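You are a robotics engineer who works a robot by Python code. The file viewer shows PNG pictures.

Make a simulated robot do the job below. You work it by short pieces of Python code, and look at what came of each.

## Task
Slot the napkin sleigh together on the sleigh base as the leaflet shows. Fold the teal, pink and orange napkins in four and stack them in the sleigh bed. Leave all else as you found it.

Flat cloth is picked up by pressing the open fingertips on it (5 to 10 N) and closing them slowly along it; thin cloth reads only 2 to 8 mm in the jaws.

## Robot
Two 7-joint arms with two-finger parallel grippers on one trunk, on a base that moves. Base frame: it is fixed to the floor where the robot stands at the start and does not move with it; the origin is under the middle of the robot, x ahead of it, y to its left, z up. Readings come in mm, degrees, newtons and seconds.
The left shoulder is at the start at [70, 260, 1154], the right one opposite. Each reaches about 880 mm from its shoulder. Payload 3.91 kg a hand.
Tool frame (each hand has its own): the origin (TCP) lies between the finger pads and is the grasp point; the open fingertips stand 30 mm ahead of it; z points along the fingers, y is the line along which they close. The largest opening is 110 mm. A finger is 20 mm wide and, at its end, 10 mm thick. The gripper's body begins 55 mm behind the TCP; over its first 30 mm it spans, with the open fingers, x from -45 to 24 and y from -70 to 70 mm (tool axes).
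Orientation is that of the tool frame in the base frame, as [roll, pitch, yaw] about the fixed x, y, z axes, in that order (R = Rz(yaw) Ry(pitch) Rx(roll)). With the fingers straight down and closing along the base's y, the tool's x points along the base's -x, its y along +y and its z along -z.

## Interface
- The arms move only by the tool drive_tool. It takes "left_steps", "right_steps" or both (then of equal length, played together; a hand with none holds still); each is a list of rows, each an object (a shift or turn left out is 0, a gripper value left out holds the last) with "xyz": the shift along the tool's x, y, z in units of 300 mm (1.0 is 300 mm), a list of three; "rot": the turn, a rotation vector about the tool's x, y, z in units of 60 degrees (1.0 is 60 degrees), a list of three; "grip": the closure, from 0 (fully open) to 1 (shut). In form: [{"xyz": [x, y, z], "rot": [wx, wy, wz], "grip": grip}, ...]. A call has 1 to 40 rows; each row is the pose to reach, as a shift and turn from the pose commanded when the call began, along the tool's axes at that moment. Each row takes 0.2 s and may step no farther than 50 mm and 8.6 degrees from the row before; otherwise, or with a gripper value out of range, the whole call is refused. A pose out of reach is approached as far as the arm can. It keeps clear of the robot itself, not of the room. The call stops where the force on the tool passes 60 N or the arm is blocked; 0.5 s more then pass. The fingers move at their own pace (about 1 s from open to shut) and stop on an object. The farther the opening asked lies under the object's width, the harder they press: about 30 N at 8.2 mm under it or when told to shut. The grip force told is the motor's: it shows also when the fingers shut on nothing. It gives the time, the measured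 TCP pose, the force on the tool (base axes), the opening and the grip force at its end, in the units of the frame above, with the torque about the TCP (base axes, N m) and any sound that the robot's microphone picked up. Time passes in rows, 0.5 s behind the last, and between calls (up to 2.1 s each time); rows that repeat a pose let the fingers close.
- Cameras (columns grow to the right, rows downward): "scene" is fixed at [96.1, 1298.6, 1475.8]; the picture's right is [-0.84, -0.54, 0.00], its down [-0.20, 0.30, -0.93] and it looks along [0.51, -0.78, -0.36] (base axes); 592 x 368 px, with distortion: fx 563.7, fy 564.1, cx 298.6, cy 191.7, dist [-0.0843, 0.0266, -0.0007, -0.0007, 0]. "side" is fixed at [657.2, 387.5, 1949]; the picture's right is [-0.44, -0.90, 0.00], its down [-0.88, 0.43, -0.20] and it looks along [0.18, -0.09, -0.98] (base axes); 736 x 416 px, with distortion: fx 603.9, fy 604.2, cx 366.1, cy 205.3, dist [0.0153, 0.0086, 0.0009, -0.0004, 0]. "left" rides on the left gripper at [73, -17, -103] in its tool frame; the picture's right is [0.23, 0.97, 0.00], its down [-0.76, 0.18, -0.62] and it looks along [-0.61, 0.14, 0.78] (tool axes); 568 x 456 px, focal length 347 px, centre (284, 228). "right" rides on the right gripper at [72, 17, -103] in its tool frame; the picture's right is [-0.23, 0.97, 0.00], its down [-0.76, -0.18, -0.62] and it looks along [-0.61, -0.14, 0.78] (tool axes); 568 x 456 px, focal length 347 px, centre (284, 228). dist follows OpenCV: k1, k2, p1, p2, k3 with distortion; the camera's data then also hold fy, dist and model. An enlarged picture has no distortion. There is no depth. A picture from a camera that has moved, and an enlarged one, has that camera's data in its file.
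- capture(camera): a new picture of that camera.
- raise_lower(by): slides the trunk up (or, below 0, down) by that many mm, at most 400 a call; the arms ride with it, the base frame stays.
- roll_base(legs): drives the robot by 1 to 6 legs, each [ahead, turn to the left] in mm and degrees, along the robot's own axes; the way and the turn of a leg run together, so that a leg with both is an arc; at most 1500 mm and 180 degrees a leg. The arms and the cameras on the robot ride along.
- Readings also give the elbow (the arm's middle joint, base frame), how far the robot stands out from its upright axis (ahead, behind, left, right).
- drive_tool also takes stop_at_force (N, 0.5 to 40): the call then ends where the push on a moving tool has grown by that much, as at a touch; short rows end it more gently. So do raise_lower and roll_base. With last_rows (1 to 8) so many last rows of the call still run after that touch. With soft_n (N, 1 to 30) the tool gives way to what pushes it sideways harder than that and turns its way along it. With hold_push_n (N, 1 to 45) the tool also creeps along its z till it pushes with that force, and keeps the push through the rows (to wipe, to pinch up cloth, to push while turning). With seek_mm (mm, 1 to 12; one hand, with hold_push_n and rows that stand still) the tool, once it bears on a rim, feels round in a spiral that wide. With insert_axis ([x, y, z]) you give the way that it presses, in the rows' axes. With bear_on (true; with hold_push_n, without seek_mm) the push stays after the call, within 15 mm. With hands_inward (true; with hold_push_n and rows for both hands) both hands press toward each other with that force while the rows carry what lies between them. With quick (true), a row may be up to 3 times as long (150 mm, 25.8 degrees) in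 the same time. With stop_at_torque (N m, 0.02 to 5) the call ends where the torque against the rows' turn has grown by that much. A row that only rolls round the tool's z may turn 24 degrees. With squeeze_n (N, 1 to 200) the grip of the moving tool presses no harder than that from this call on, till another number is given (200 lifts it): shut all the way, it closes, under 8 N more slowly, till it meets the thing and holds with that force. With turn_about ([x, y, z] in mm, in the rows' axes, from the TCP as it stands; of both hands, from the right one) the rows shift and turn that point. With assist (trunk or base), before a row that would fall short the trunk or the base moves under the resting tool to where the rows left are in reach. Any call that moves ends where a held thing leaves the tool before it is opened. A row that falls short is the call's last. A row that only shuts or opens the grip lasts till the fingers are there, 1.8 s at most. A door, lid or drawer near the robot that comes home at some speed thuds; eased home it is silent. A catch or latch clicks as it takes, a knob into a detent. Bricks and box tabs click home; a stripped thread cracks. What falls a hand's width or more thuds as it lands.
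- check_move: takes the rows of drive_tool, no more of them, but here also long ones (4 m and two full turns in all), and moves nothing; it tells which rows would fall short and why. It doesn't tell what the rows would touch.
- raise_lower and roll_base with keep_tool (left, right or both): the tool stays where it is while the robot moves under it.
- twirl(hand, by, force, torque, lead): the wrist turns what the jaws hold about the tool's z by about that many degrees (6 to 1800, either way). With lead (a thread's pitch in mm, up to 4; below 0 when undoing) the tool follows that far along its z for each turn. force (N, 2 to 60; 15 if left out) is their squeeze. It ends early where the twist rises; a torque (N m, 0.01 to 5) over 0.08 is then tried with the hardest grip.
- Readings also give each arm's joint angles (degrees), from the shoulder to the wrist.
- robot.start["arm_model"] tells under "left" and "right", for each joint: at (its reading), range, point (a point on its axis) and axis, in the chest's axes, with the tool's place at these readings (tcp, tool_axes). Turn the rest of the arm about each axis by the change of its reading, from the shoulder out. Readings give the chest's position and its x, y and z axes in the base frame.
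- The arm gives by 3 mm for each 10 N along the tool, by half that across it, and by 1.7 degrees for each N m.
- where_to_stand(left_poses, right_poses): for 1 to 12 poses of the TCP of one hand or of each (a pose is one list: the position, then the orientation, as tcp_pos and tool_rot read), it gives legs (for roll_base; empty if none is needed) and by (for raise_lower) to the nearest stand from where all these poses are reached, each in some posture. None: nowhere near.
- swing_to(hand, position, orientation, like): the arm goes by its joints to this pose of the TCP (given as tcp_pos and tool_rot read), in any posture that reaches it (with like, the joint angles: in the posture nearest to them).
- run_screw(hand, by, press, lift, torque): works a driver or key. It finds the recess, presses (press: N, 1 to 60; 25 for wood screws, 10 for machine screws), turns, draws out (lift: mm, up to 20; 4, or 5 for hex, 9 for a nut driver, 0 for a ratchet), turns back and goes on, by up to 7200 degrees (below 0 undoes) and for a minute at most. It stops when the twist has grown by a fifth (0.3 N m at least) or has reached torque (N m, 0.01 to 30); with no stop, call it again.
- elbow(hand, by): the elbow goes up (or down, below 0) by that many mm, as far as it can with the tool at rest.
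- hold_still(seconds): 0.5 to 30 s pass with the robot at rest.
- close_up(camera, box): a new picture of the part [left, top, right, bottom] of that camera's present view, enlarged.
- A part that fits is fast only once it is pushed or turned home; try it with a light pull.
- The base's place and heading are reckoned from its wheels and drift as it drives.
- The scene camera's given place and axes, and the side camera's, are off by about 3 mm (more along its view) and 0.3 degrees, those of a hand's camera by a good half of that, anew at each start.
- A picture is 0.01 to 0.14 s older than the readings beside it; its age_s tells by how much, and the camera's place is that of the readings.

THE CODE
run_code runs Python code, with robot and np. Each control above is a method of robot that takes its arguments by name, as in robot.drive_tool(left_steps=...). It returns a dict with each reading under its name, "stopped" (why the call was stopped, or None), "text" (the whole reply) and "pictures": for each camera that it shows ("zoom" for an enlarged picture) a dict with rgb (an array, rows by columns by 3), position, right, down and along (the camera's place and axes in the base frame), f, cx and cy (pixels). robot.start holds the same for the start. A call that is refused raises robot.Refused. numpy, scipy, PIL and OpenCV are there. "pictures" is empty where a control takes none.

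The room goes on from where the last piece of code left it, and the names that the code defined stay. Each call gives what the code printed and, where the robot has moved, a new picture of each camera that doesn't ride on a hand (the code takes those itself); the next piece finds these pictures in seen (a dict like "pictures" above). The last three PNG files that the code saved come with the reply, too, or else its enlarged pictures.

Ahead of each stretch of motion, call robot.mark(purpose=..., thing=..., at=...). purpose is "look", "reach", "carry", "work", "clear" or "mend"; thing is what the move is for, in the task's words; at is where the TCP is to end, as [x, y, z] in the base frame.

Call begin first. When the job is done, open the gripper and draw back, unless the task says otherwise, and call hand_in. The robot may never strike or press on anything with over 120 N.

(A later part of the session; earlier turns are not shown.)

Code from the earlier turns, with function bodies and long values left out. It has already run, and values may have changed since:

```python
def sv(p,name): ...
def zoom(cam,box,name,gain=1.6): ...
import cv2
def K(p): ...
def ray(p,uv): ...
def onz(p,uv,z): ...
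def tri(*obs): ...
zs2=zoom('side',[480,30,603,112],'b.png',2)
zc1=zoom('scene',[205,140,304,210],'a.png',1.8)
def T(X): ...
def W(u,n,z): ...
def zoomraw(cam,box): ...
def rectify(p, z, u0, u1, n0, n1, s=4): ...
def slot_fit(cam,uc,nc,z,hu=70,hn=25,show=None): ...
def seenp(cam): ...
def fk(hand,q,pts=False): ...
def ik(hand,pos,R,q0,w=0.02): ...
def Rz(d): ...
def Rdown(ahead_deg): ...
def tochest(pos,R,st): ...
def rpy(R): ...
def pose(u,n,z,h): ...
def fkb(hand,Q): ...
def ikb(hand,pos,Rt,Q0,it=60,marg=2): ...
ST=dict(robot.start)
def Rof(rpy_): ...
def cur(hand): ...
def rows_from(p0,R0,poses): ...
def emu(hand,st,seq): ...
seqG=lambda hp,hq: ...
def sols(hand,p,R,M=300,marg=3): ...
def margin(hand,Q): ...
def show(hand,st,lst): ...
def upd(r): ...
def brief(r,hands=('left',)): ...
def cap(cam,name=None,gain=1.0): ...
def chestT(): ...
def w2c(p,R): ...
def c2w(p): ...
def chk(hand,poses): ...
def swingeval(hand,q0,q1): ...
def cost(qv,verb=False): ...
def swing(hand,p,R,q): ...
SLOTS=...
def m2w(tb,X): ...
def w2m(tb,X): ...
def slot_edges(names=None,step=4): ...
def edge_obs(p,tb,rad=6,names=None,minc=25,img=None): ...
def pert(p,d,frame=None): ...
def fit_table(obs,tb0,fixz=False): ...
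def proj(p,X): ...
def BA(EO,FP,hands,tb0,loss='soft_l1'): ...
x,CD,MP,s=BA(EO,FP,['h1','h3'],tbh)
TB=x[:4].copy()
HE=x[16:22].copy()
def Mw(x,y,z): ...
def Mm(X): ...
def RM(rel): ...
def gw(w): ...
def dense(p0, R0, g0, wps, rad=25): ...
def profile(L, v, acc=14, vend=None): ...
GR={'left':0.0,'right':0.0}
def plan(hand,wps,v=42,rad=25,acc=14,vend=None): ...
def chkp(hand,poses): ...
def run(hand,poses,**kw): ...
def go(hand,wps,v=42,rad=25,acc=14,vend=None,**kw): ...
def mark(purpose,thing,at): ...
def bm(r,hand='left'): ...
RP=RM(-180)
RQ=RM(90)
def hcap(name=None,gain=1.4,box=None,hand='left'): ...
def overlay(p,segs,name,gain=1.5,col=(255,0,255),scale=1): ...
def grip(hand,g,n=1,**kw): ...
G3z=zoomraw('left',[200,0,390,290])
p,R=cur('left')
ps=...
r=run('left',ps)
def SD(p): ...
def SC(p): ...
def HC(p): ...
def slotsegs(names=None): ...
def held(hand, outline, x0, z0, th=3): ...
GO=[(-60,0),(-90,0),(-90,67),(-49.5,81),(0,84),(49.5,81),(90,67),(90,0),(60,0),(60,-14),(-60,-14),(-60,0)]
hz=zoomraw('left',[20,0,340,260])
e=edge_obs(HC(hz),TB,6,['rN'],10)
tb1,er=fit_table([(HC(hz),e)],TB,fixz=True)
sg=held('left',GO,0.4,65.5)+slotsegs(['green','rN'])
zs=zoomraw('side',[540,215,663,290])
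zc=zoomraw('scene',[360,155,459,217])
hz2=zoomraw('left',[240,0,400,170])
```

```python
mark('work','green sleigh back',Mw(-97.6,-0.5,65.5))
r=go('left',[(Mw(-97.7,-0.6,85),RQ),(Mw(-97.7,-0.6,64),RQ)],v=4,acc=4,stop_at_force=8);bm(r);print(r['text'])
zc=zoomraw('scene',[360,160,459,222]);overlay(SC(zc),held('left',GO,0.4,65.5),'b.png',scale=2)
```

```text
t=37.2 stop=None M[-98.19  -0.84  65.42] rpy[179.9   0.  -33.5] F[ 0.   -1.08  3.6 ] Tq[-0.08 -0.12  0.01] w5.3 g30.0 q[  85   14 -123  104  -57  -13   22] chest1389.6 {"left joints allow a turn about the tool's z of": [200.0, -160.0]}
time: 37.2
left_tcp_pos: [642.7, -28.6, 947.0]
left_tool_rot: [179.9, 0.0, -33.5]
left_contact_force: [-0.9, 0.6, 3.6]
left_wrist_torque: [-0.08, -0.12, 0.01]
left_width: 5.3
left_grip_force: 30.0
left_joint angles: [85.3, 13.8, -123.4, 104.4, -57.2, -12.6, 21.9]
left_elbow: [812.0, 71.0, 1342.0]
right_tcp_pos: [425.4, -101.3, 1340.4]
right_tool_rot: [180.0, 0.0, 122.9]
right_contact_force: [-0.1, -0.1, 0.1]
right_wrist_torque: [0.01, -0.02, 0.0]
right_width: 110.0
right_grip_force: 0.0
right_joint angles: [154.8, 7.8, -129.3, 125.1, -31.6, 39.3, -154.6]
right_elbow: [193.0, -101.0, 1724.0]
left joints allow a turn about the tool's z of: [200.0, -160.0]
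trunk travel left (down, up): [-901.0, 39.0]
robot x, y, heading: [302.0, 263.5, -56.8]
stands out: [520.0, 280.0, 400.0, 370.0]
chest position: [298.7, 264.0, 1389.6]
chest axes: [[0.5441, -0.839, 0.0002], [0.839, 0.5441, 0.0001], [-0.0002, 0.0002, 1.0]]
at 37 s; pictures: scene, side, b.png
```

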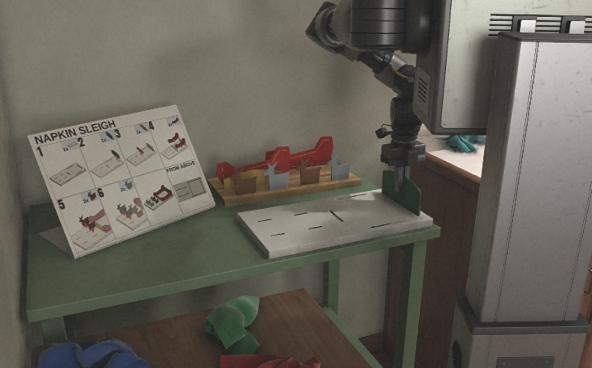

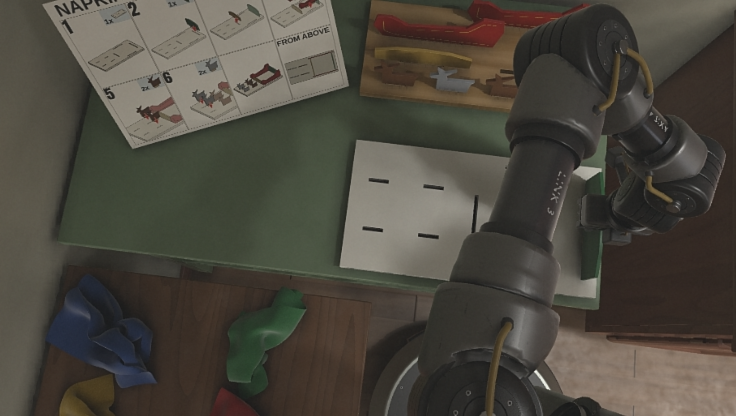

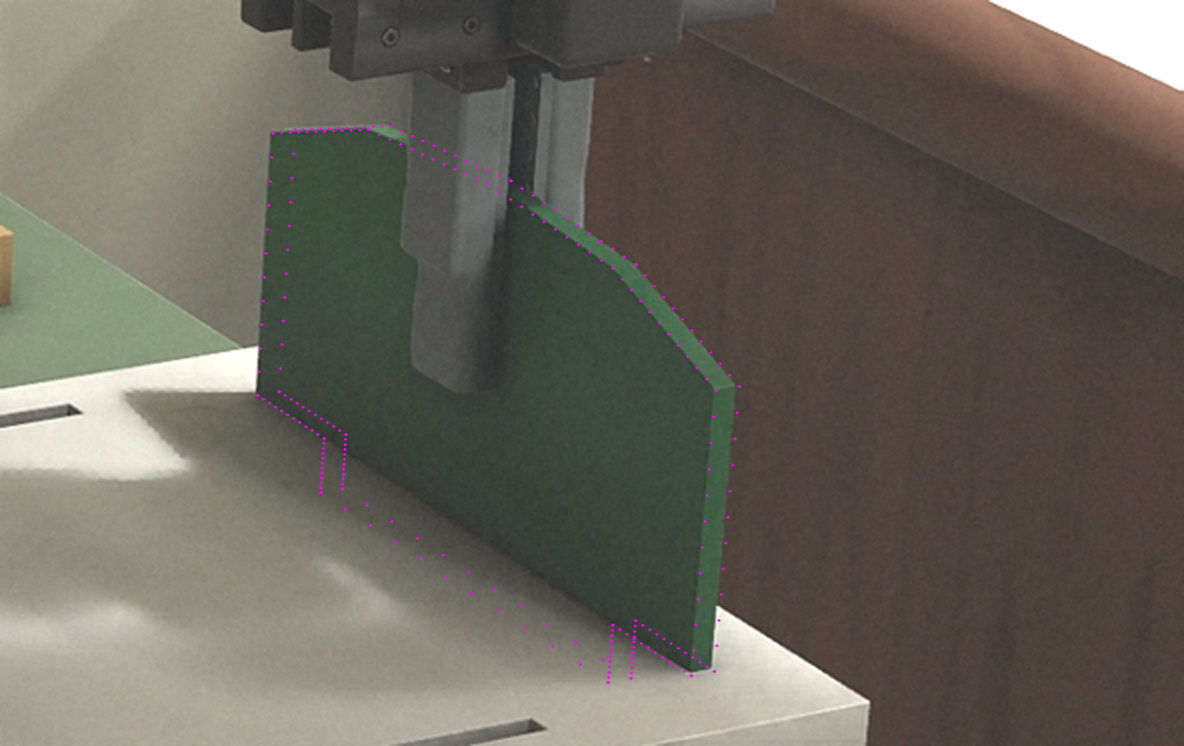

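```python
def zrows(dzs,hand='left',g=None,**kw):
    rows=[{'xyz':[0,0,float(d)/300]} for d in dzs]
    return upd(robot.drive_tool(**{hand+'_steps':rows},**kw))
r=zrows([2,4,6,6]);bm(r)
r=zrows([-3,-6,-8,-9]);bm(r)
```

```text
t=38.1 stop=None M[-98.19  -0.84  65.42] rpy[179.9   0.  -33.5] F[ 0.53 -0.11 18.7 ] Tq[0.11 0.06 0.02] w5.3 g29.6 q[  85   14 -123  104  -57  -12   22] chest1389.8 {"left joints allow a turn about the tool's z of": [200.0, -160.0]}
t=39.2 stop=None M[-98.1   -0.53  66.12] rpy[179.8   0.2 -33.5] F[-0.69 -0.5  -3.4 ] Tq[-0.01  0.14  0.  ] w5.3 g29.8 q[  85   14 -123  105  -57  -13   22] chest1389.4 {"left joints allow a turn about the tool's z of": [200.0, -150.0]}
at 39 s; pictures: scene, side
```

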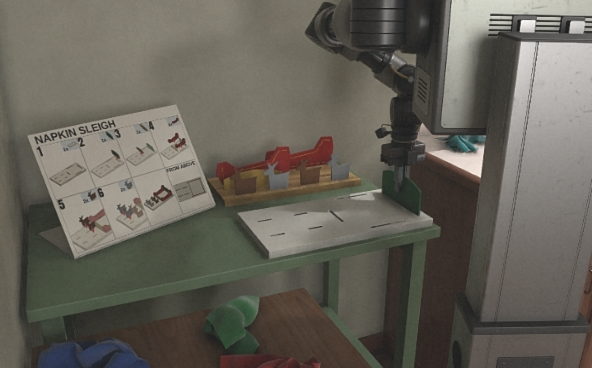

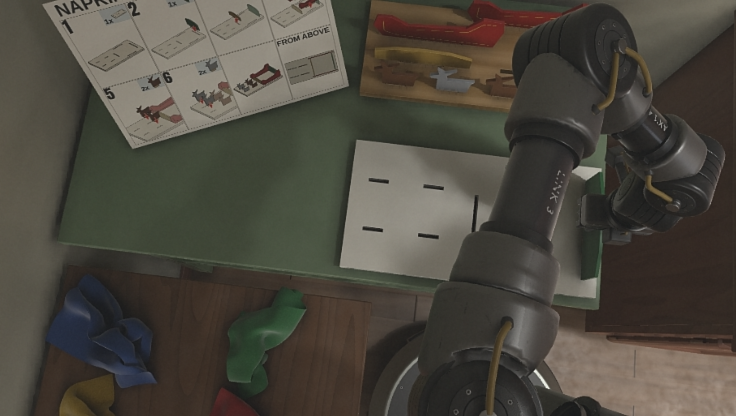

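```python
za=zoom('side',[550,225,640,290],'a.png',2)
r=zrows([3,6,10,13,13]);bm(r)
zb=zoom('side',[550,225,640,290],'b.png',2)
zoom('scene',[370,180,435,222],'c.png',2)
```

```text
t=40.3 stop=None M[-98.49  -0.76  65.32] rpy[-180.    -0.1  -33.5] F[ 1.86  0.09 28.1 ] Tq[0.19 0.04 0.02] w5.3 g29.9 q[  85   14 -123  104  -57  -12   21] chest1390.0 {"left joints allow a turn about the tool's z of": [200.0, -160.0]}
at 40 s; pictures: scene, side, a.png, b.png, c.png
```

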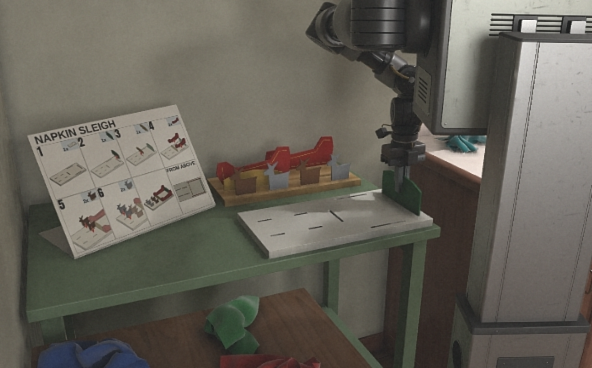

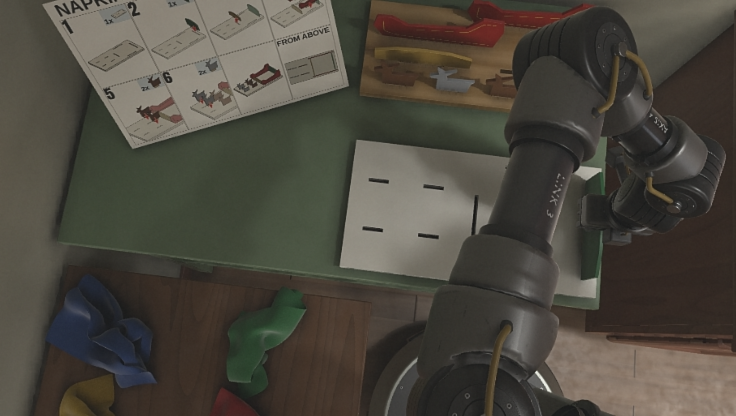

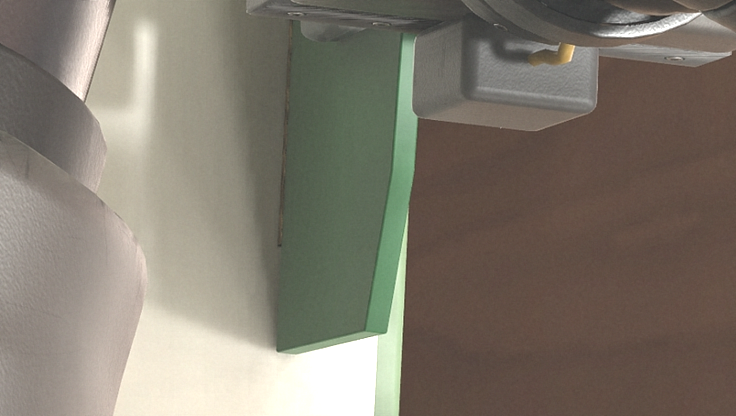

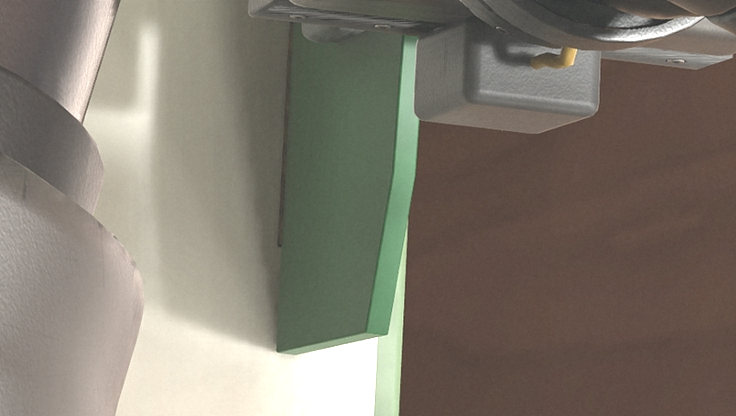

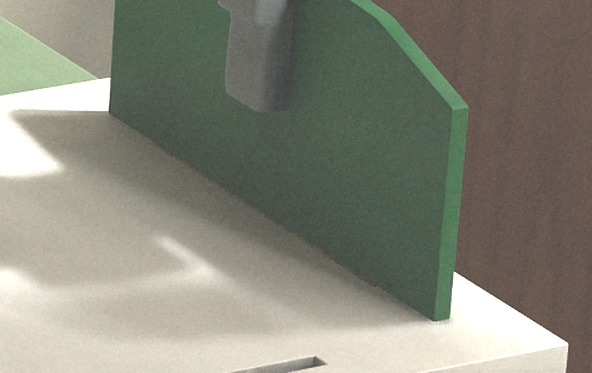

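```python
def runc(hand,poses,p0,R0,**kw):
    r=upd(robot.drive_tool(**{hand+'_steps':rows_from(p0,R0,poses)},**kw))
    gs=[p[2] for p in poses if len(p)>2 and p[2] is not None]
    if gs: GR[hand]=gs[-1]
    return r
def release_to(dz_cmd,wps,open_w=28,hand='left',v=42,vend=8,check=True):
    # dz_cmd: how far the commanded pose lies below the measured one
    p,R=cur(hand);pc=p-[0,0,dz_cmd];g=gw(open_w)
    ps=[(p-[0,0,dz_cmd*0.4],R,1.0),(p,R,g),(p,R,g),(p,R,g)] if dz_cmd>3 else [(p,R,g)]*3
    at,L=dense(p,R,g,wps,25);ps+=[at(s) for s in profile(L,v,12,vend)]
    t=robot.check_move(**{hand+'_steps':rows_from(pc,R,ps)})['text']
    if 'every row' not in t: print(t);return None
    return runc(hand,ps,pc,R)
mark('reach','yellow sleigh front',Mw(223.2,283.9,48))
r=release_to(11.3,[(Mw(-98,0,150),RQ),(Mw(180,240,150),RP),(Mw(223.2,283.9,135),RP),(Mw(223.2,283.9,48.5),RP)]);bm(r)
YO=[(-40,0),(-90,0),(-90,33),(-49.5,46.5),(0,49.5),(49.5,46.5),(90,33),(90,0),(40,0),(40,-13),(-40,-13),(-40,0)]
def rackseg(O,x0,y0): return [[Mw(x0+x,y0+y,z) for x,z in O] for y in (-3,3)]
hz=zoomraw('left',[160,0,420,290]);overlay(HC(hz),rackseg(YO,223.2,283.9),'a.png',scale=1.5)
```

```text
t=45.9 stop=None M[223.01 285.38  47.72] rpy[-179.6    0.1   56.3] F[ 0.06  0.08 -0.2 ] Tq[0.   0.01 0.01] w28.3 g0.0 q[  79   41 -124   47  -52   20   39] chest1392.5 {"left joints allow a turn about the tool's z of": [220.0, -170.0]}
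at 46 s; pictures: scene, side, a.png
```

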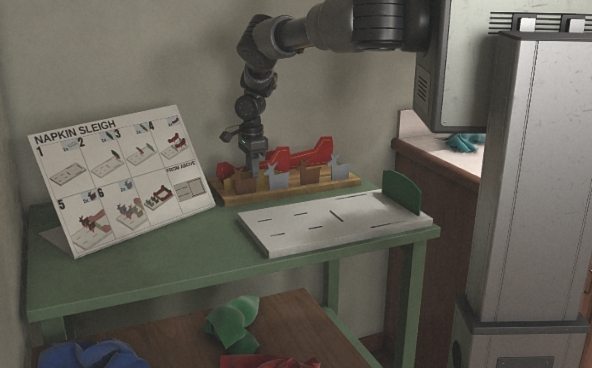

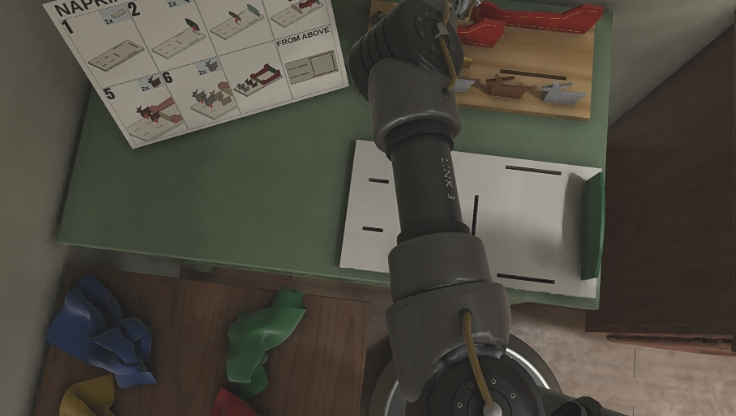

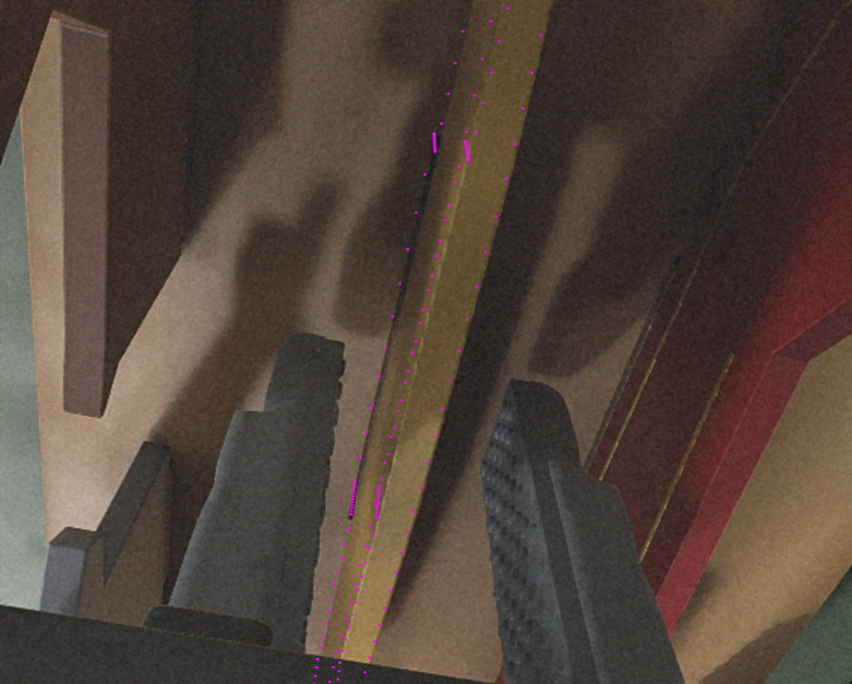

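```python
def close_at(p,R,hand='left'):
    g=GR[hand]
    return run(hand,[(p,R,(g+1)/2),(p,R,1.0),(p,R,1.0)])
r=close_at(Mw(223.1,284.6,48),RP);bm(r)
PK=Mm(cur('left')[0]);print(PK)
mark('carry','yellow sleigh front',Mw(98,0,48))
p,R=cur('left')
ps=plan('left',[(p+[0,0,25],R),(Mw(223.1,284.6,168),RP),(Mw(195,190,168),RM(-195)),(Mw(98,0,125),RQ),(Mw(98,0,76),RQ)],v=40,rad=20,acc=7,vend=8)
t=chkp('left',ps);print(len(ps),t)
if 'every' in t and abs(r['left_width']-5.3)<1:
    r=run('left',ps);bm(r)
def hover_check(O,x0,z0,names,slot,sc_box,sd_box=None):
    hz=zoomraw('left',[0,0,568,330]);e=edge_obs(HC(hz),TB,4,names,10)
    if e is not None:
        tb1,er=fit_table([(HC(hz),e)],TB,fixz=True);x_,y_=SLOTS[slot][:2]
        print('slot by hand cam',Mm(m2w(tb1,[x_,y_,0])[0]),'yaw',tb1[3]-TB[3],er,len(e[0]))
    sg=held('left',O,x0,z0)+slotsegs()
    overlay(HC(hz),sg,'a.png',scale=1.5,gain=1.3)
    zc=zoomraw('scene',sc_box);overlay(SC(zc),sg,'b.png',scale=2)
    if sd_box: zs=zoomraw('side',sd_box);overlay(SD(zs),sg,'c.png',scale=1.5)
hover_check(YO,223.2-PK[0],PK[2]-0.2,['rN','bN','gN','bF'],'yel',[290,168,389,230])
```

```text
t=46.8 stop=None M[223.15 285.05  48.42] rpy[179.8  -0.2  56.3] F[ 0.28 -0.66 -0.3 ] Tq[0.04 0.02 0.  ] w5.1 g30.0 q[  79   41 -124   49  -52   19   40] chest1392.4 {'left_mean force': [-0.41, 0.52, -0.28], 'right_mean force': [-0.04, -0.16, -0.06], "left joints allow a turn about the tool's z of": [220.0, -170.0]}
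[223.15 285.05  48.42]
22 every row is in reach
t=51.7 stop=None M[96.76 -0.08 75.72] rpy[179.8   0.1 -33.3] F[ 0.06  0.08 -0.4 ] Tq[0.01 0.01 0.  ] w5.1 g29.9 q[  84   46 -124  124  -58  -24    6] chest1390.8 {"left joints allow a turn about the tool's z of": [180.0, -160.0]}
slot by hand cam [98.13  0.7   0.  ] yaw 0.09962430498529073 0.15171230128386548 67
at 52 s; pictures: scene, side, a.png, b.png
```

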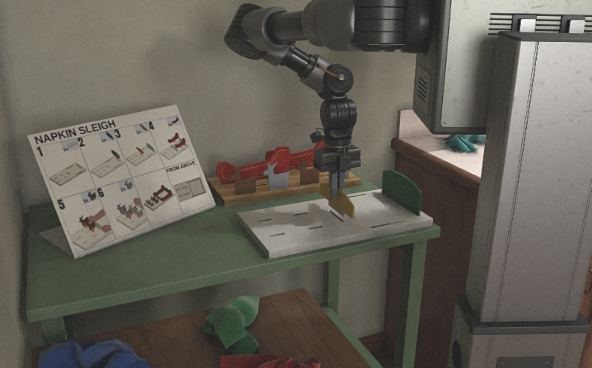

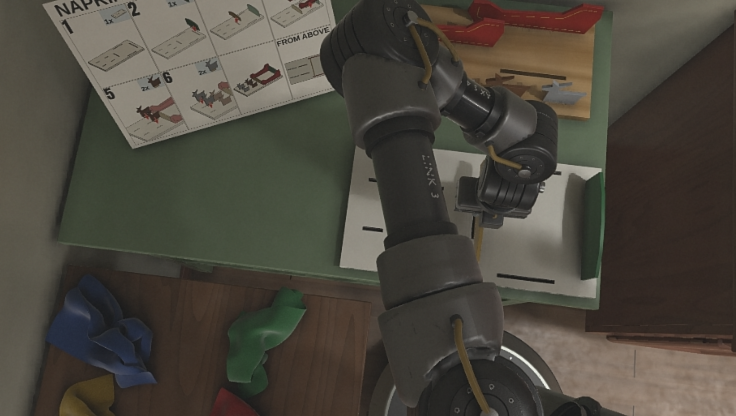

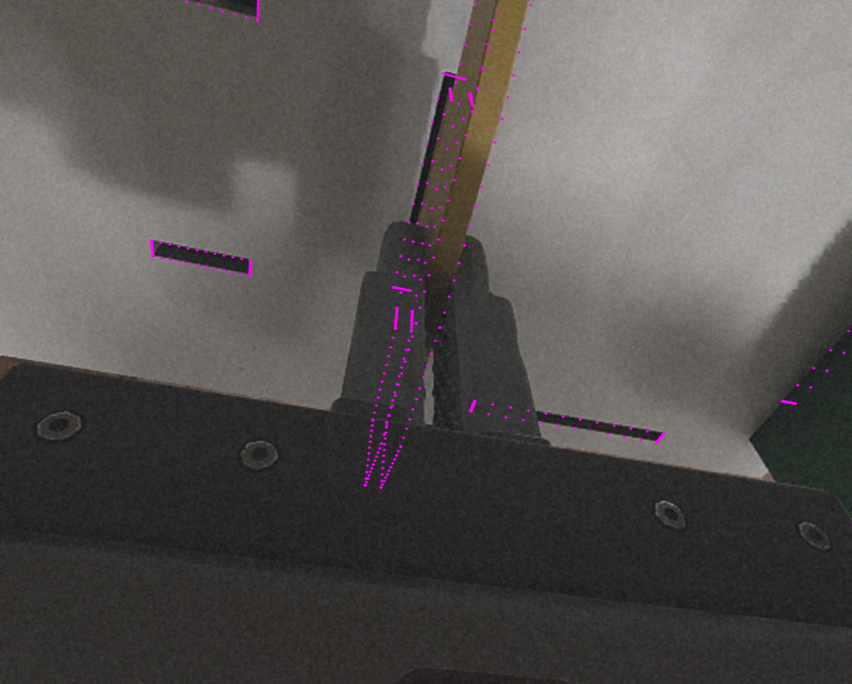

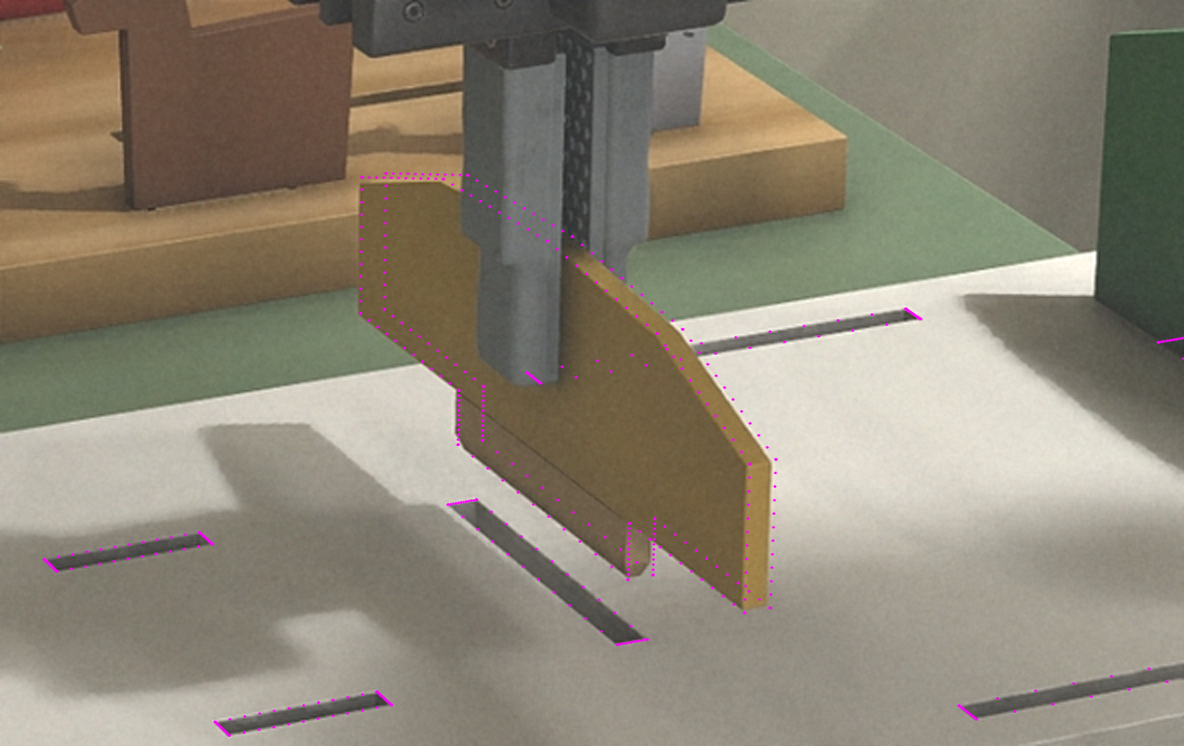

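```python
def insert(x,y,z0,R,thing,press=6):
    mark('work',thing,Mw(x,y,z0))
    r=go('left',[(Mw(x,y,z0+19),R),(Mw(x,y,z0-1.0),R)],v=4.5,acc=4.5,rad=3,stop_at_force=8);bm(r)
    z=Mm(cur('left')[0])[2]
    if r['stopped'] is None and z<z0+1.2:
        r=zrows([press/2,press,press]);bm(r);return True
    return False
ok=insert(98.0,0.3,48.2,RQ,'yellow sleigh front');print(ok)
zoom('scene',[300,185,380,235],'c.png',1.7)
```

```text
t=53.5 stop=None M[97.87  0.51 48.42] rpy[-179.9    0.   -33.8] F[-1.66 -0.7   2.  ] Tq[-0.07  0.12  0.07] w5.1 g29.7 q[  78   46 -122  120  -57  -26    2] chest1390.7 {"left joints allow a turn about the tool's z of": [170.0, -170.0]}
t=54.2 stop=None M[97.81  0.43 48.12] rpy[-179.9   -0.2  -33.7] F[ 0.08  1.03 17.4 ] Tq[-0.01  0.12  0.03] w5.1 g29.8 q[  78   46 -122  120  -57  -27    2] chest1390.9 {"left joints allow a turn about the tool's z of": [170.0, -170.0]}
True
at 54 s; pictures: scene, side, c.png
```

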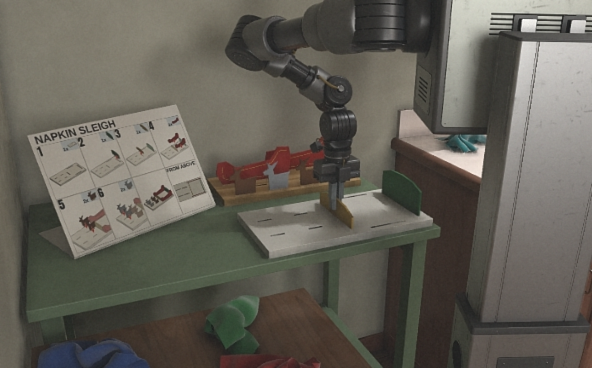

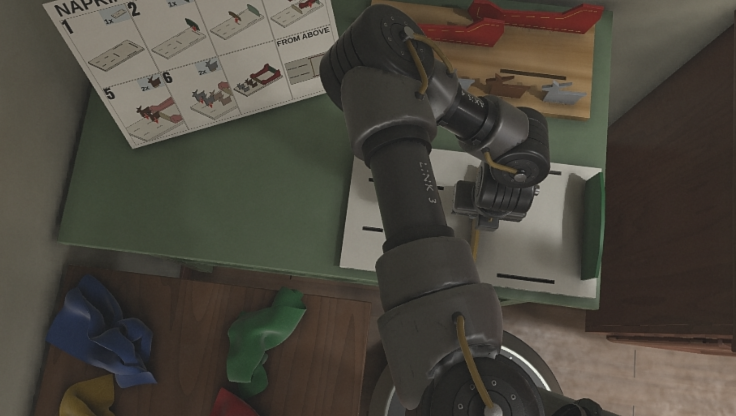

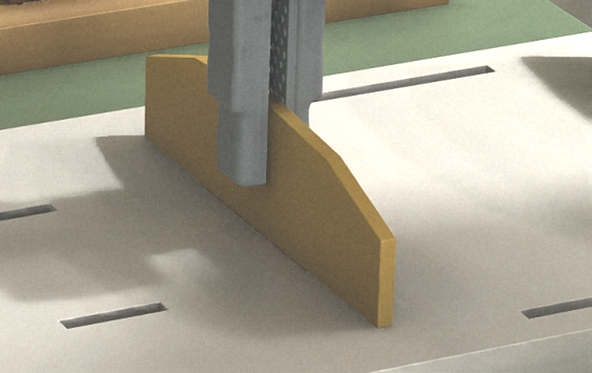

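```python
def ony(p,uv,y):
    o,v=ray(p,uv);om=Mm(o);vm=Mm(o+v)-om;return om+vm*(y-om[1])/vm[1]
for uv in [(123,238),(94,180),(101,123),(147,116),(198,152),(380,108),(420,37),(480,36),(489,96)]:
    print(uv,ony(SC(zc1),uv,329)-[203.2,0,0])
for uv in [(200,295),(193,212),(168,213),(165,199),(194,180),(184,147),(211,166),(244,139),(221,184),(227,213),(290,202),(311,194),(305,211),(303,280)]:
    print(uv,ony(SC(zc1),uv,232.9)-[268.2,0,0])
p,R=cur('left')
pre=[(Mw(98,0,130),RQ),(Mw(190,280,140),RP)]
for nm,seq in {'r1pick':[(Mw(203.2,332,135),RP),(Mw(203.2,332,52),RP),(Mw(203.2,332,175),RP)],
 'r1->rN':[(Mw(203.2,332,175),RP),(Mw(120,100,165),RP),(Mw(40,-99,150),RP),(Mw(0,-99,140),RP),(Mw(0,-99,52),RP)],
 'r1->rF':[(Mw(203.2,332,175),RP),(Mw(0,99,150),RP),(Mw(0,99,52),RP)],
 'r2pick':[(Mw(33,380,140),RP),(Mw(33,380,52),RP)]}.items():
    print(nm,chk('left',pre+seq))
```

```text
(123, 238) [102.64 329.     1.42]
(94, 180) [117.24 329.    37.61]
(101, 123) [111.6  329.    69.76]
(147, 116) [ 85.62 329.    70.33]
(198, 152) [ 57.49 329.    45.6 ]
(380, 108) [-50.46 329.    57.07]
(420, 37) [-75.28 329.    95.96]
(480, 36) [-111.93  329.     92.12]
(489, 96) [-117.35  329.     55.53]
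(200, 295) [ 23.77 232.9    0.8 ]
(193, 212) [ 25.68 232.9   47.84]
(168, 213) [ 39.19 232.9   49.27]
(165, 199) [ 40.45 232.9   57.21]
(194, 180) [ 24.41 232.9   65.41]
(184, 147) [ 29.03 232.9   84.2 ]
(211, 166) [ 14.91 232.9   71.81]
(244, 139) [ -3.56 232.9   84.15]
(221, 184) [  9.87 232.9   61.13]
(227, 213) [  7.2  232.9   44.57]
(290, 202) [-27.76 232.9   45.64]
(311, 194) [-39.6  232.9   48.43]
(305, 211) [-35.99 232.9   39.35]
(303, 280) [-33.78 232.9    0.27]
r1pick every row is in reach
r1->rN every row is in reach
r1->rF every row is in reach
r2pick left hand would fall short: row 3, 4 (row 3: joint 3 at its end (1 is at the shoulder); short by 59.0 mm and 0.0 degrees; the last pose is in reach with the trunk moved by -150.0 mm; with assist the robot looks for a place from which the rows are in reach)
at 54 s; pictures: scene, side
```

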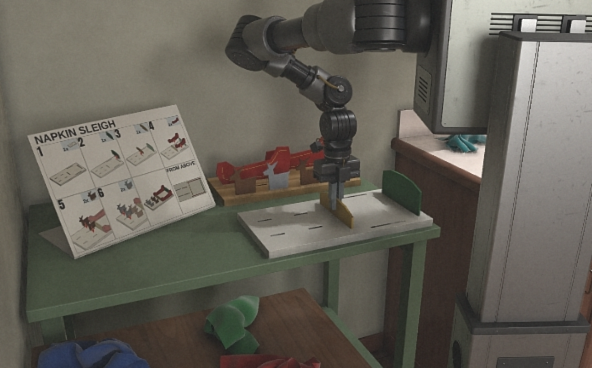

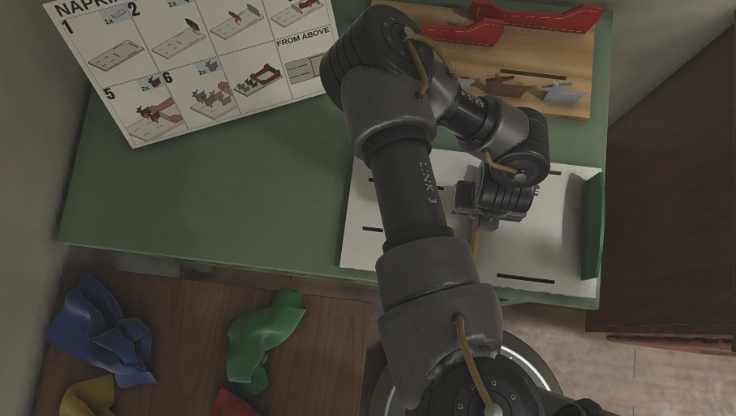

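```python
RO=[(50,0),(103,0),(117,37),(112,70),(86,70),(57,46),(-50,57),(-75,96),(-112,92),(-117,55),(-110,0),(-50,0),(-50,-13),(50,-13),(50,0)]
mark('reach','red sleigh side',Mw(203.2,332,50))
r=release_to(6.9,[(Mw(98,0.3,135),RQ),(Mw(190,280,150),RP),(Mw(203.2,332.3,135),RP),(Mw(203.2,332.3,50),RP)])
if r:
    bm(r);hz=zoomraw('left',[160,0,420,290]);overlay(HC(hz),rackseg(RO,203.2,332),'a.png',scale=1.5)
```

```text
t=59.9 stop=None M[204.1  331.61  49.42] rpy[-179.9    0.    56.6] F[0.28 0.06 0.  ] Tq[-0.02  0.02  0.  ] w28.1 g0.0 q[  73   25 -143   16  -44   47   43] chest1390.4 {"left joints allow a turn about the tool's z of": [220.0, -130.0]}
at 60 s; pictures: scene, side, a.png
```

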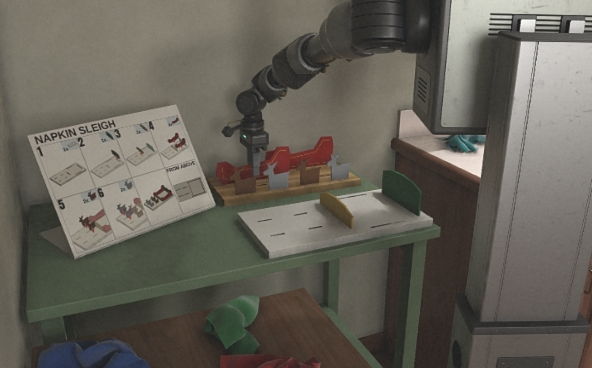

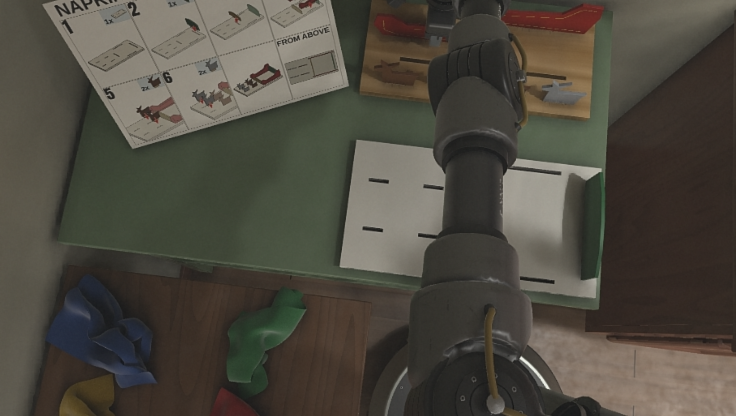

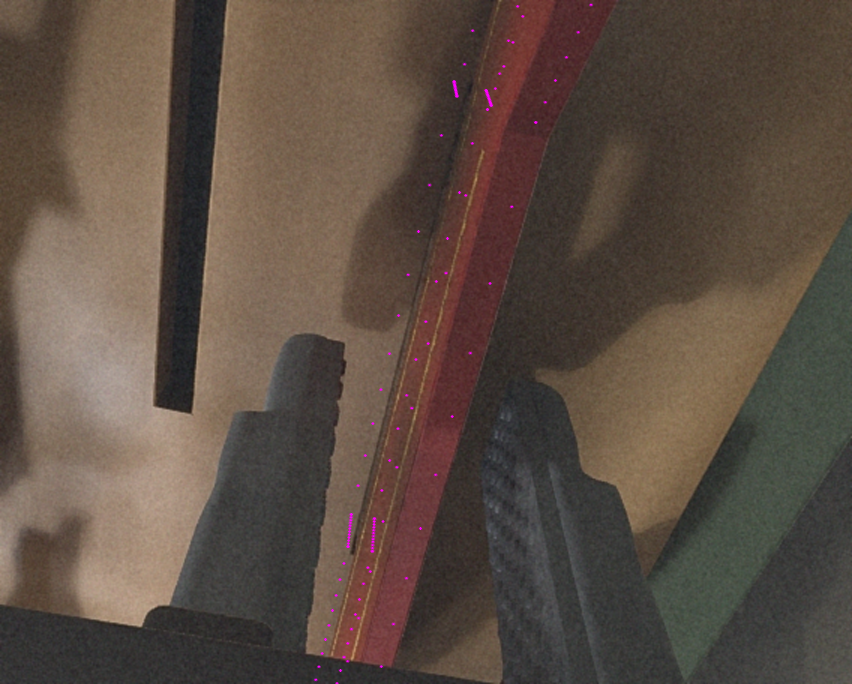

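```python
for uv in [(154,406),(192,413),(176,2),(226,2)]:
    print('yel slot',Mm(onz(HC(hz),np.array(uv)/1.5,TB[2]+0.3)))
for uv,z in [((462,280),50),((503,280),50),((508,135),46),((548,140),46),((366,655),57),((394,660),57),((353,553),0),((470,90),0)]:
    print('red',uv,Mm(onz(HC(hz),np.array(uv)/1.5,TB[2]+z)))
zn=zoomraw('side',[480,30,603,112])
a_=np.asarray(zs2['rgb']).astype(np.float32).mean(2);b_=np.asarray(zn['rgb']).astype(np.float32).mean(2)
print(cv2.phaseCorrelate(a_[250:416,340:700],b_[250:416,340:700]))
sv(zn,'b.png')
```

```text
yel slot [181.54 282.09   0.3 ]
yel slot [181.71 290.06   0.3 ]
yel slot [255.74 282.63   0.3 ]
yel slot [257.55 290.29   0.3 ]
red (462, 280) [240.97 331.11  50.  ]
red (503, 280) [242.2  336.26  50.  ]
red (508, 135) [258.04 332.31  46.  ]
red (548, 140) [258.63 337.18  46.  ]
red (366, 655) [176.87 331.64  57.  ]
red (394, 660) [176.78 336.54  57.  ]
red (353, 553) [151.34 330.77   0.  ]
red (470, 90) [254.5  331.04   0.  ]
((-0.2589945921561707, -2.142080026037661), 0.5928452358128112)
at 60 s; pictures: b.png
```

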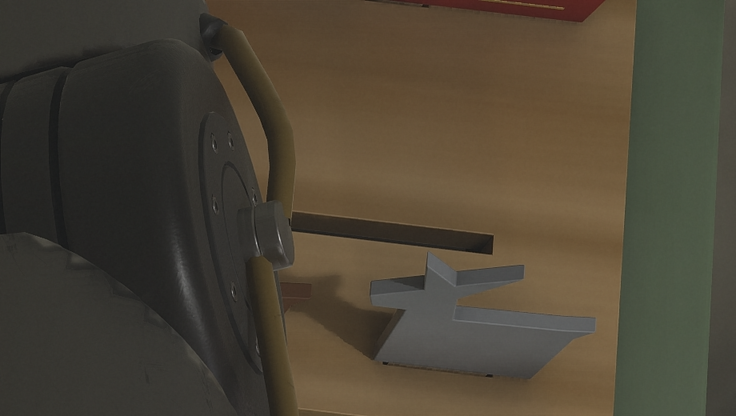

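```python
RPr=RM(-180.35)
r=close_at(Mw(202.9,334.1,50),RPr);bm(r)
PK=Mm(cur('left')[0]);print(PK)
def carry(wps,hand='left',lift=18,v=40,vend=8):
    p,R=cur(hand)
    ps=[(p+[0,0,d],R,1.0) for d in (3,8,14,22,34)]
    at,L=dense(ps[-1][0],R,1.0,wps,20)
    k=profile(L,v,18,vend);ps+=[at(s) for s in k]
    t=chkp(hand,ps);print(len(ps),t)
    if 'every' not in t: return None
    r=run(hand,ps);bm(r,hand);return r
mark('carry','red sleigh side',Mw(0,-99,50))
if abs(r['left_width']-5.3)<1:
    r=carry([(Mw(PK[0],PK[1],172),RPr),(Mw(120,100,168),RP),(Mw(10,-99,150),RP),(Mw(0,-99,138),RP),(Mw(0,-99.3,110),RP),(Mw(0,-99.3,78),RP)])
    if r: hover_check(RO,202.9-PK[0],PK[2]-0.2,['rN'],'rN',[345,175,444,237])
```

```text
t=61.0 stop=None M[202.6  334.41  50.32] rpy[-179.8    0.    56.1] F[-0.19 -0.83  0.  ] Tq[ 0.    0.04 -0.01] w5.3 g30.1 q[  73   25 -146   15  -42   50   46] chest1390.4 {'left_mean force': [-0.86, 0.25, 0.1], 'right_mean force': [-0.01, -0.11, -0.08], "left joints allow a turn about the tool's z of": [220.0, -130.0]}
[202.6  334.41  50.32]
25 every row is in reach
t=66.7 stop=None M[  0.39 -99.37  76.22] rpy[180.   -0.3  56.1] F[-0.17  0.11 -0.5 ] Tq[ 0.04 -0.01  0.01] w5.3 g29.6 q[  79   20 -122  131  -69  -31  131] chest1390.1 {"left joints allow a turn about the tool's z of": [300.0, -40.0]}
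slot by hand cam [  1.5  -98.66   0.  ] yaw 0.03564087309338504 0.05456274672907546 19
at 67 s; pictures: scene, side, a.png, b.png
```

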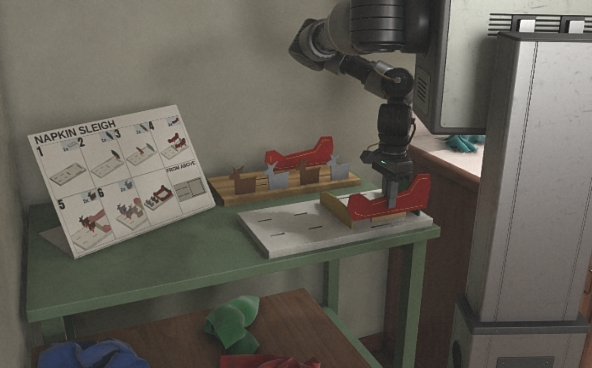

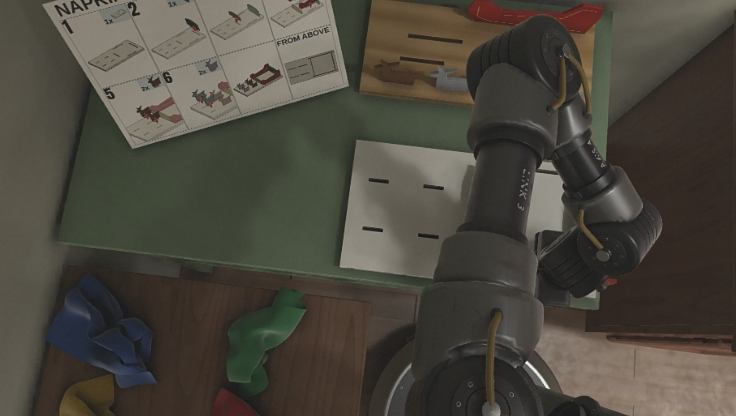

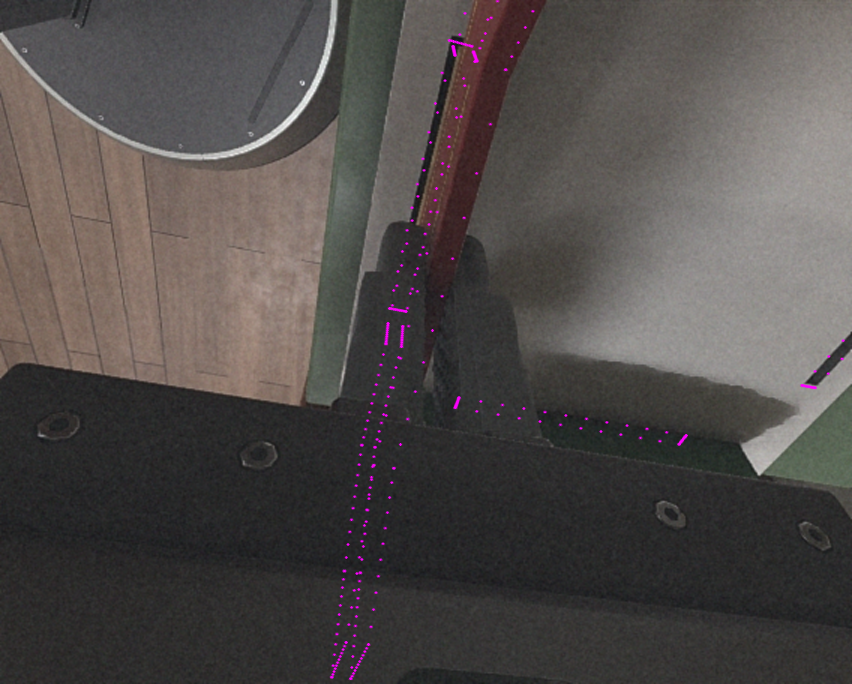

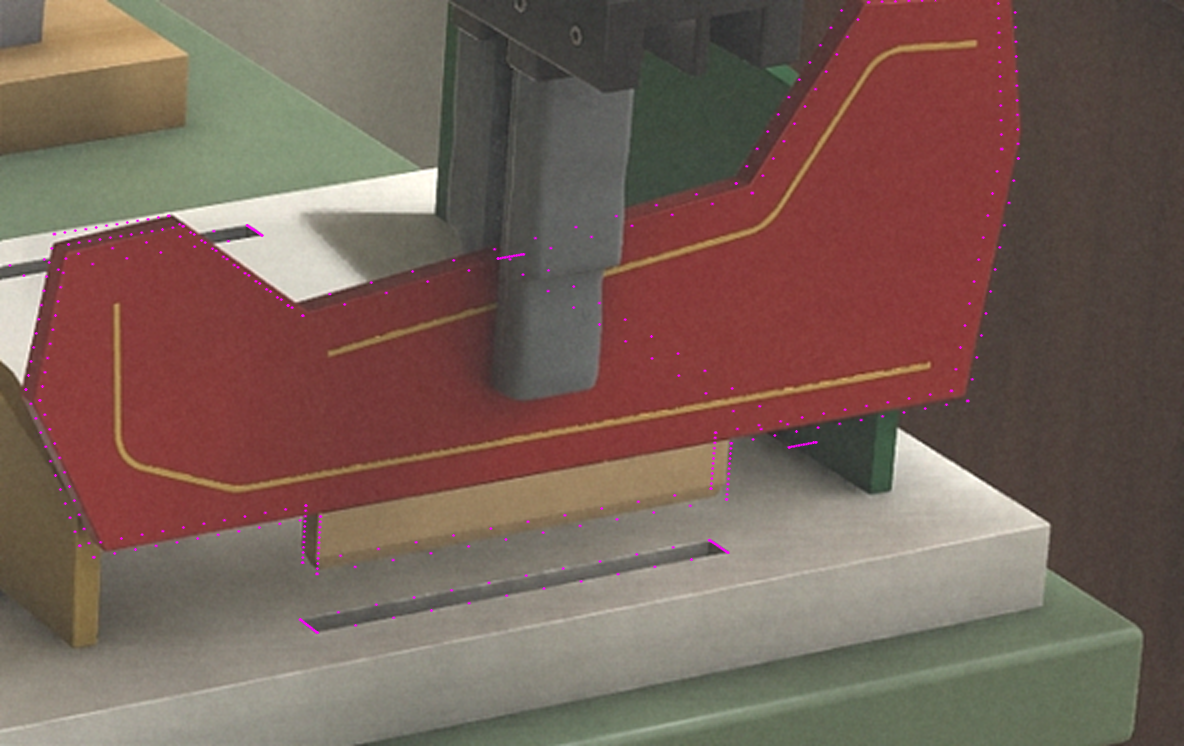

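```python
ok=insert(0.2,-98.9,50.1,RP,'red sleigh side');print(ok)
zoom('scene',[330,165,445,237],'c.png',1.7)
p,R=cur('left')
# reach test for the far red side with the trunk lower (emulated by shifting the targets up)
for dz in (130,170,210):
    up=np.array([0,0,dz])
    print(dz,chk('left',[(Mw(0,-99,140),RP),(Mw(0,99,150),RP),(Mw(20,250,150)+up,RP),(Mw(33,381,145)+up,RP),(Mw(33,381,50)+up,RP),(Mw(33,381,172)+up,RP),(Mw(0,99,160)+up,RP),(Mw(0,99,50)+up,RP)]))
```

```text
t=68.5 stop=None M[  0.73 -99.95  51.02] rpy[179.9   0.4  56.7] F[ 0.89 -1.55  4.7 ] Tq[ 0.06  0.08 -0.04] w5.3 g29.8 q[  75   22 -122  127  -66  -34  126] chest1390.1 {"left joints allow a turn about the tool's z of": [300.0, -40.0]}
t=69.2 stop=None M[  0.37 -99.95  50.02] rpy[179.8   0.1  56.7] F[ 1.86 -0.27 19.2 ] Tq[ 0.21  0.02 -0.02] w5.3 g29.8 q[  75   21 -122  127  -67  -34  126] chest1390.4 {"left joints allow a turn about the tool's z of": [300.0, -50.0]}
True
130 left hand would fall short: row 4, 5, 6 (row 4: joint 3 at its end (1 is at the shoulder); short by 38.0 mm and 0.0 degrees; another posture of the arm reaches the last pose; with assist the robot looks for a place from which the rows are in reach)
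170 left hand would fall short: row 4, 5, 6 (row 4: joint 3 at its end (1 is at the shoulder); short by 42.0 mm and 0.0 degrees; another posture of the arm reaches the last pose; with assist the robot looks for a place from which the rows are in reach)
210 left hand would fall short: row 4, 5, 6, 7 (row 4: joint 3 at its end (1 is at the shoulder); short by 49.0 mm and 0.0 degrees; another posture of the arm reaches the last pose; with assist the robot looks for a place from which the rows are in reach)
at 69 s; pictures: scene, side, c.png
```

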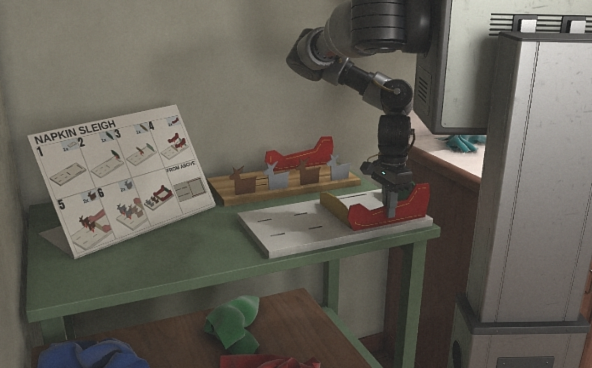

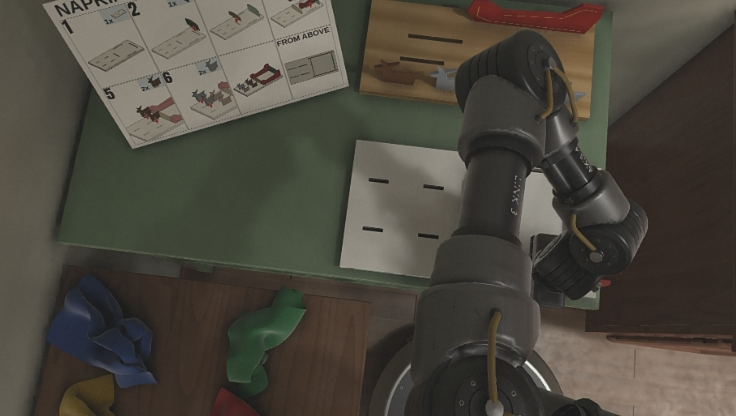

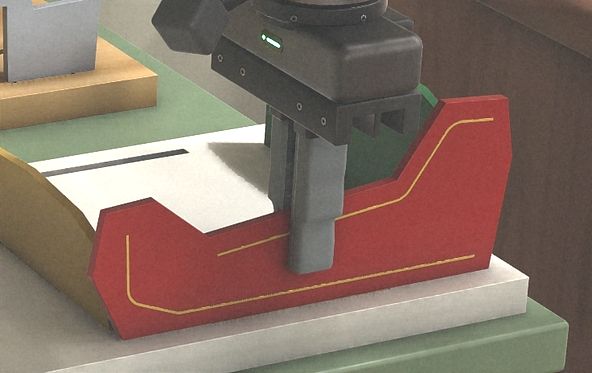

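```python
def turned(seq,delta,dz=0):
    c=np.array([ST['chest position'][0],ST['chest position'][1],0]);Q=Rz(-delta)
    return [(c+Q@(p-c)+[0,0,dz],Q@R) for p,R in seq]
lead=[(Mw(0,-99,140),RP),(Mw(0,99,150),RP)]
r2seq=[(Mw(20,250,150),RP),(Mw(33,381,145),RP),(Mw(33,381,50),RP),(Mw(33,381,172),RP),(Mw(0,99,160),RP),(Mw(0,99,50),RP),(Mw(0,99,140),RP)]
deer=[]
for xr,(xs,ys) in [(68,(177,45)),(268,(177,-45)),(-32,(277,45)),(168,(277,-45))]:
    deer+=[(Mw(xr-12,236,135),RP),(Mw(xr-12,236,50),RP),(Mw(xr-12,236,165),RP),(Mw(xs-12,ys,150),RP),(Mw(xs-12,ys,50),RP),(Mw(xs-12,ys,135),RP)]
for dl,dz in [(-12,0),(-16,0),(-20,0),(-12,60),(-8,120)]:
    print(dl,dz,chk('left',lead+turned(r2seq,dl,dz))[:150])
for dl,dz in [(0,0),(0,-38),(-16,-38),(6,0),(10,0)]:
    print('deer',dl,dz,chk('left',lead+turned(deer[:12],dl,dz))[:150],'|',chk('left',lead+turned(deer[12:],dl,dz))[:150])
```

```text
-12 0 left hand would fall short: row 5 (row 5: joint 3 at its end (1 is at the shoulder); short by 48.0 mm and 0.0 degrees; another posture of the arm reac
-16 0 every row is in reach
-20 0 every row is in reach
-12 60 every row is in reach
-8 120 left hand would fall short: row 4, 5, 6 (row 4: joint 3 at its end (1 is at the shoulder); short by 5.0 mm and 0.0 degrees; another posture of the arm
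deer 0 0 every row is in reach | every row is in reach
deer 0 -38 every row is in reach | every row is in reach
deer -16 -38 every row is in reach | every row is in reach
deer 6 0 every row is in reach | every row is in reach
deer 10 0 every row is in reach | every row is in reach
at 69 s; pictures: scene, side
```

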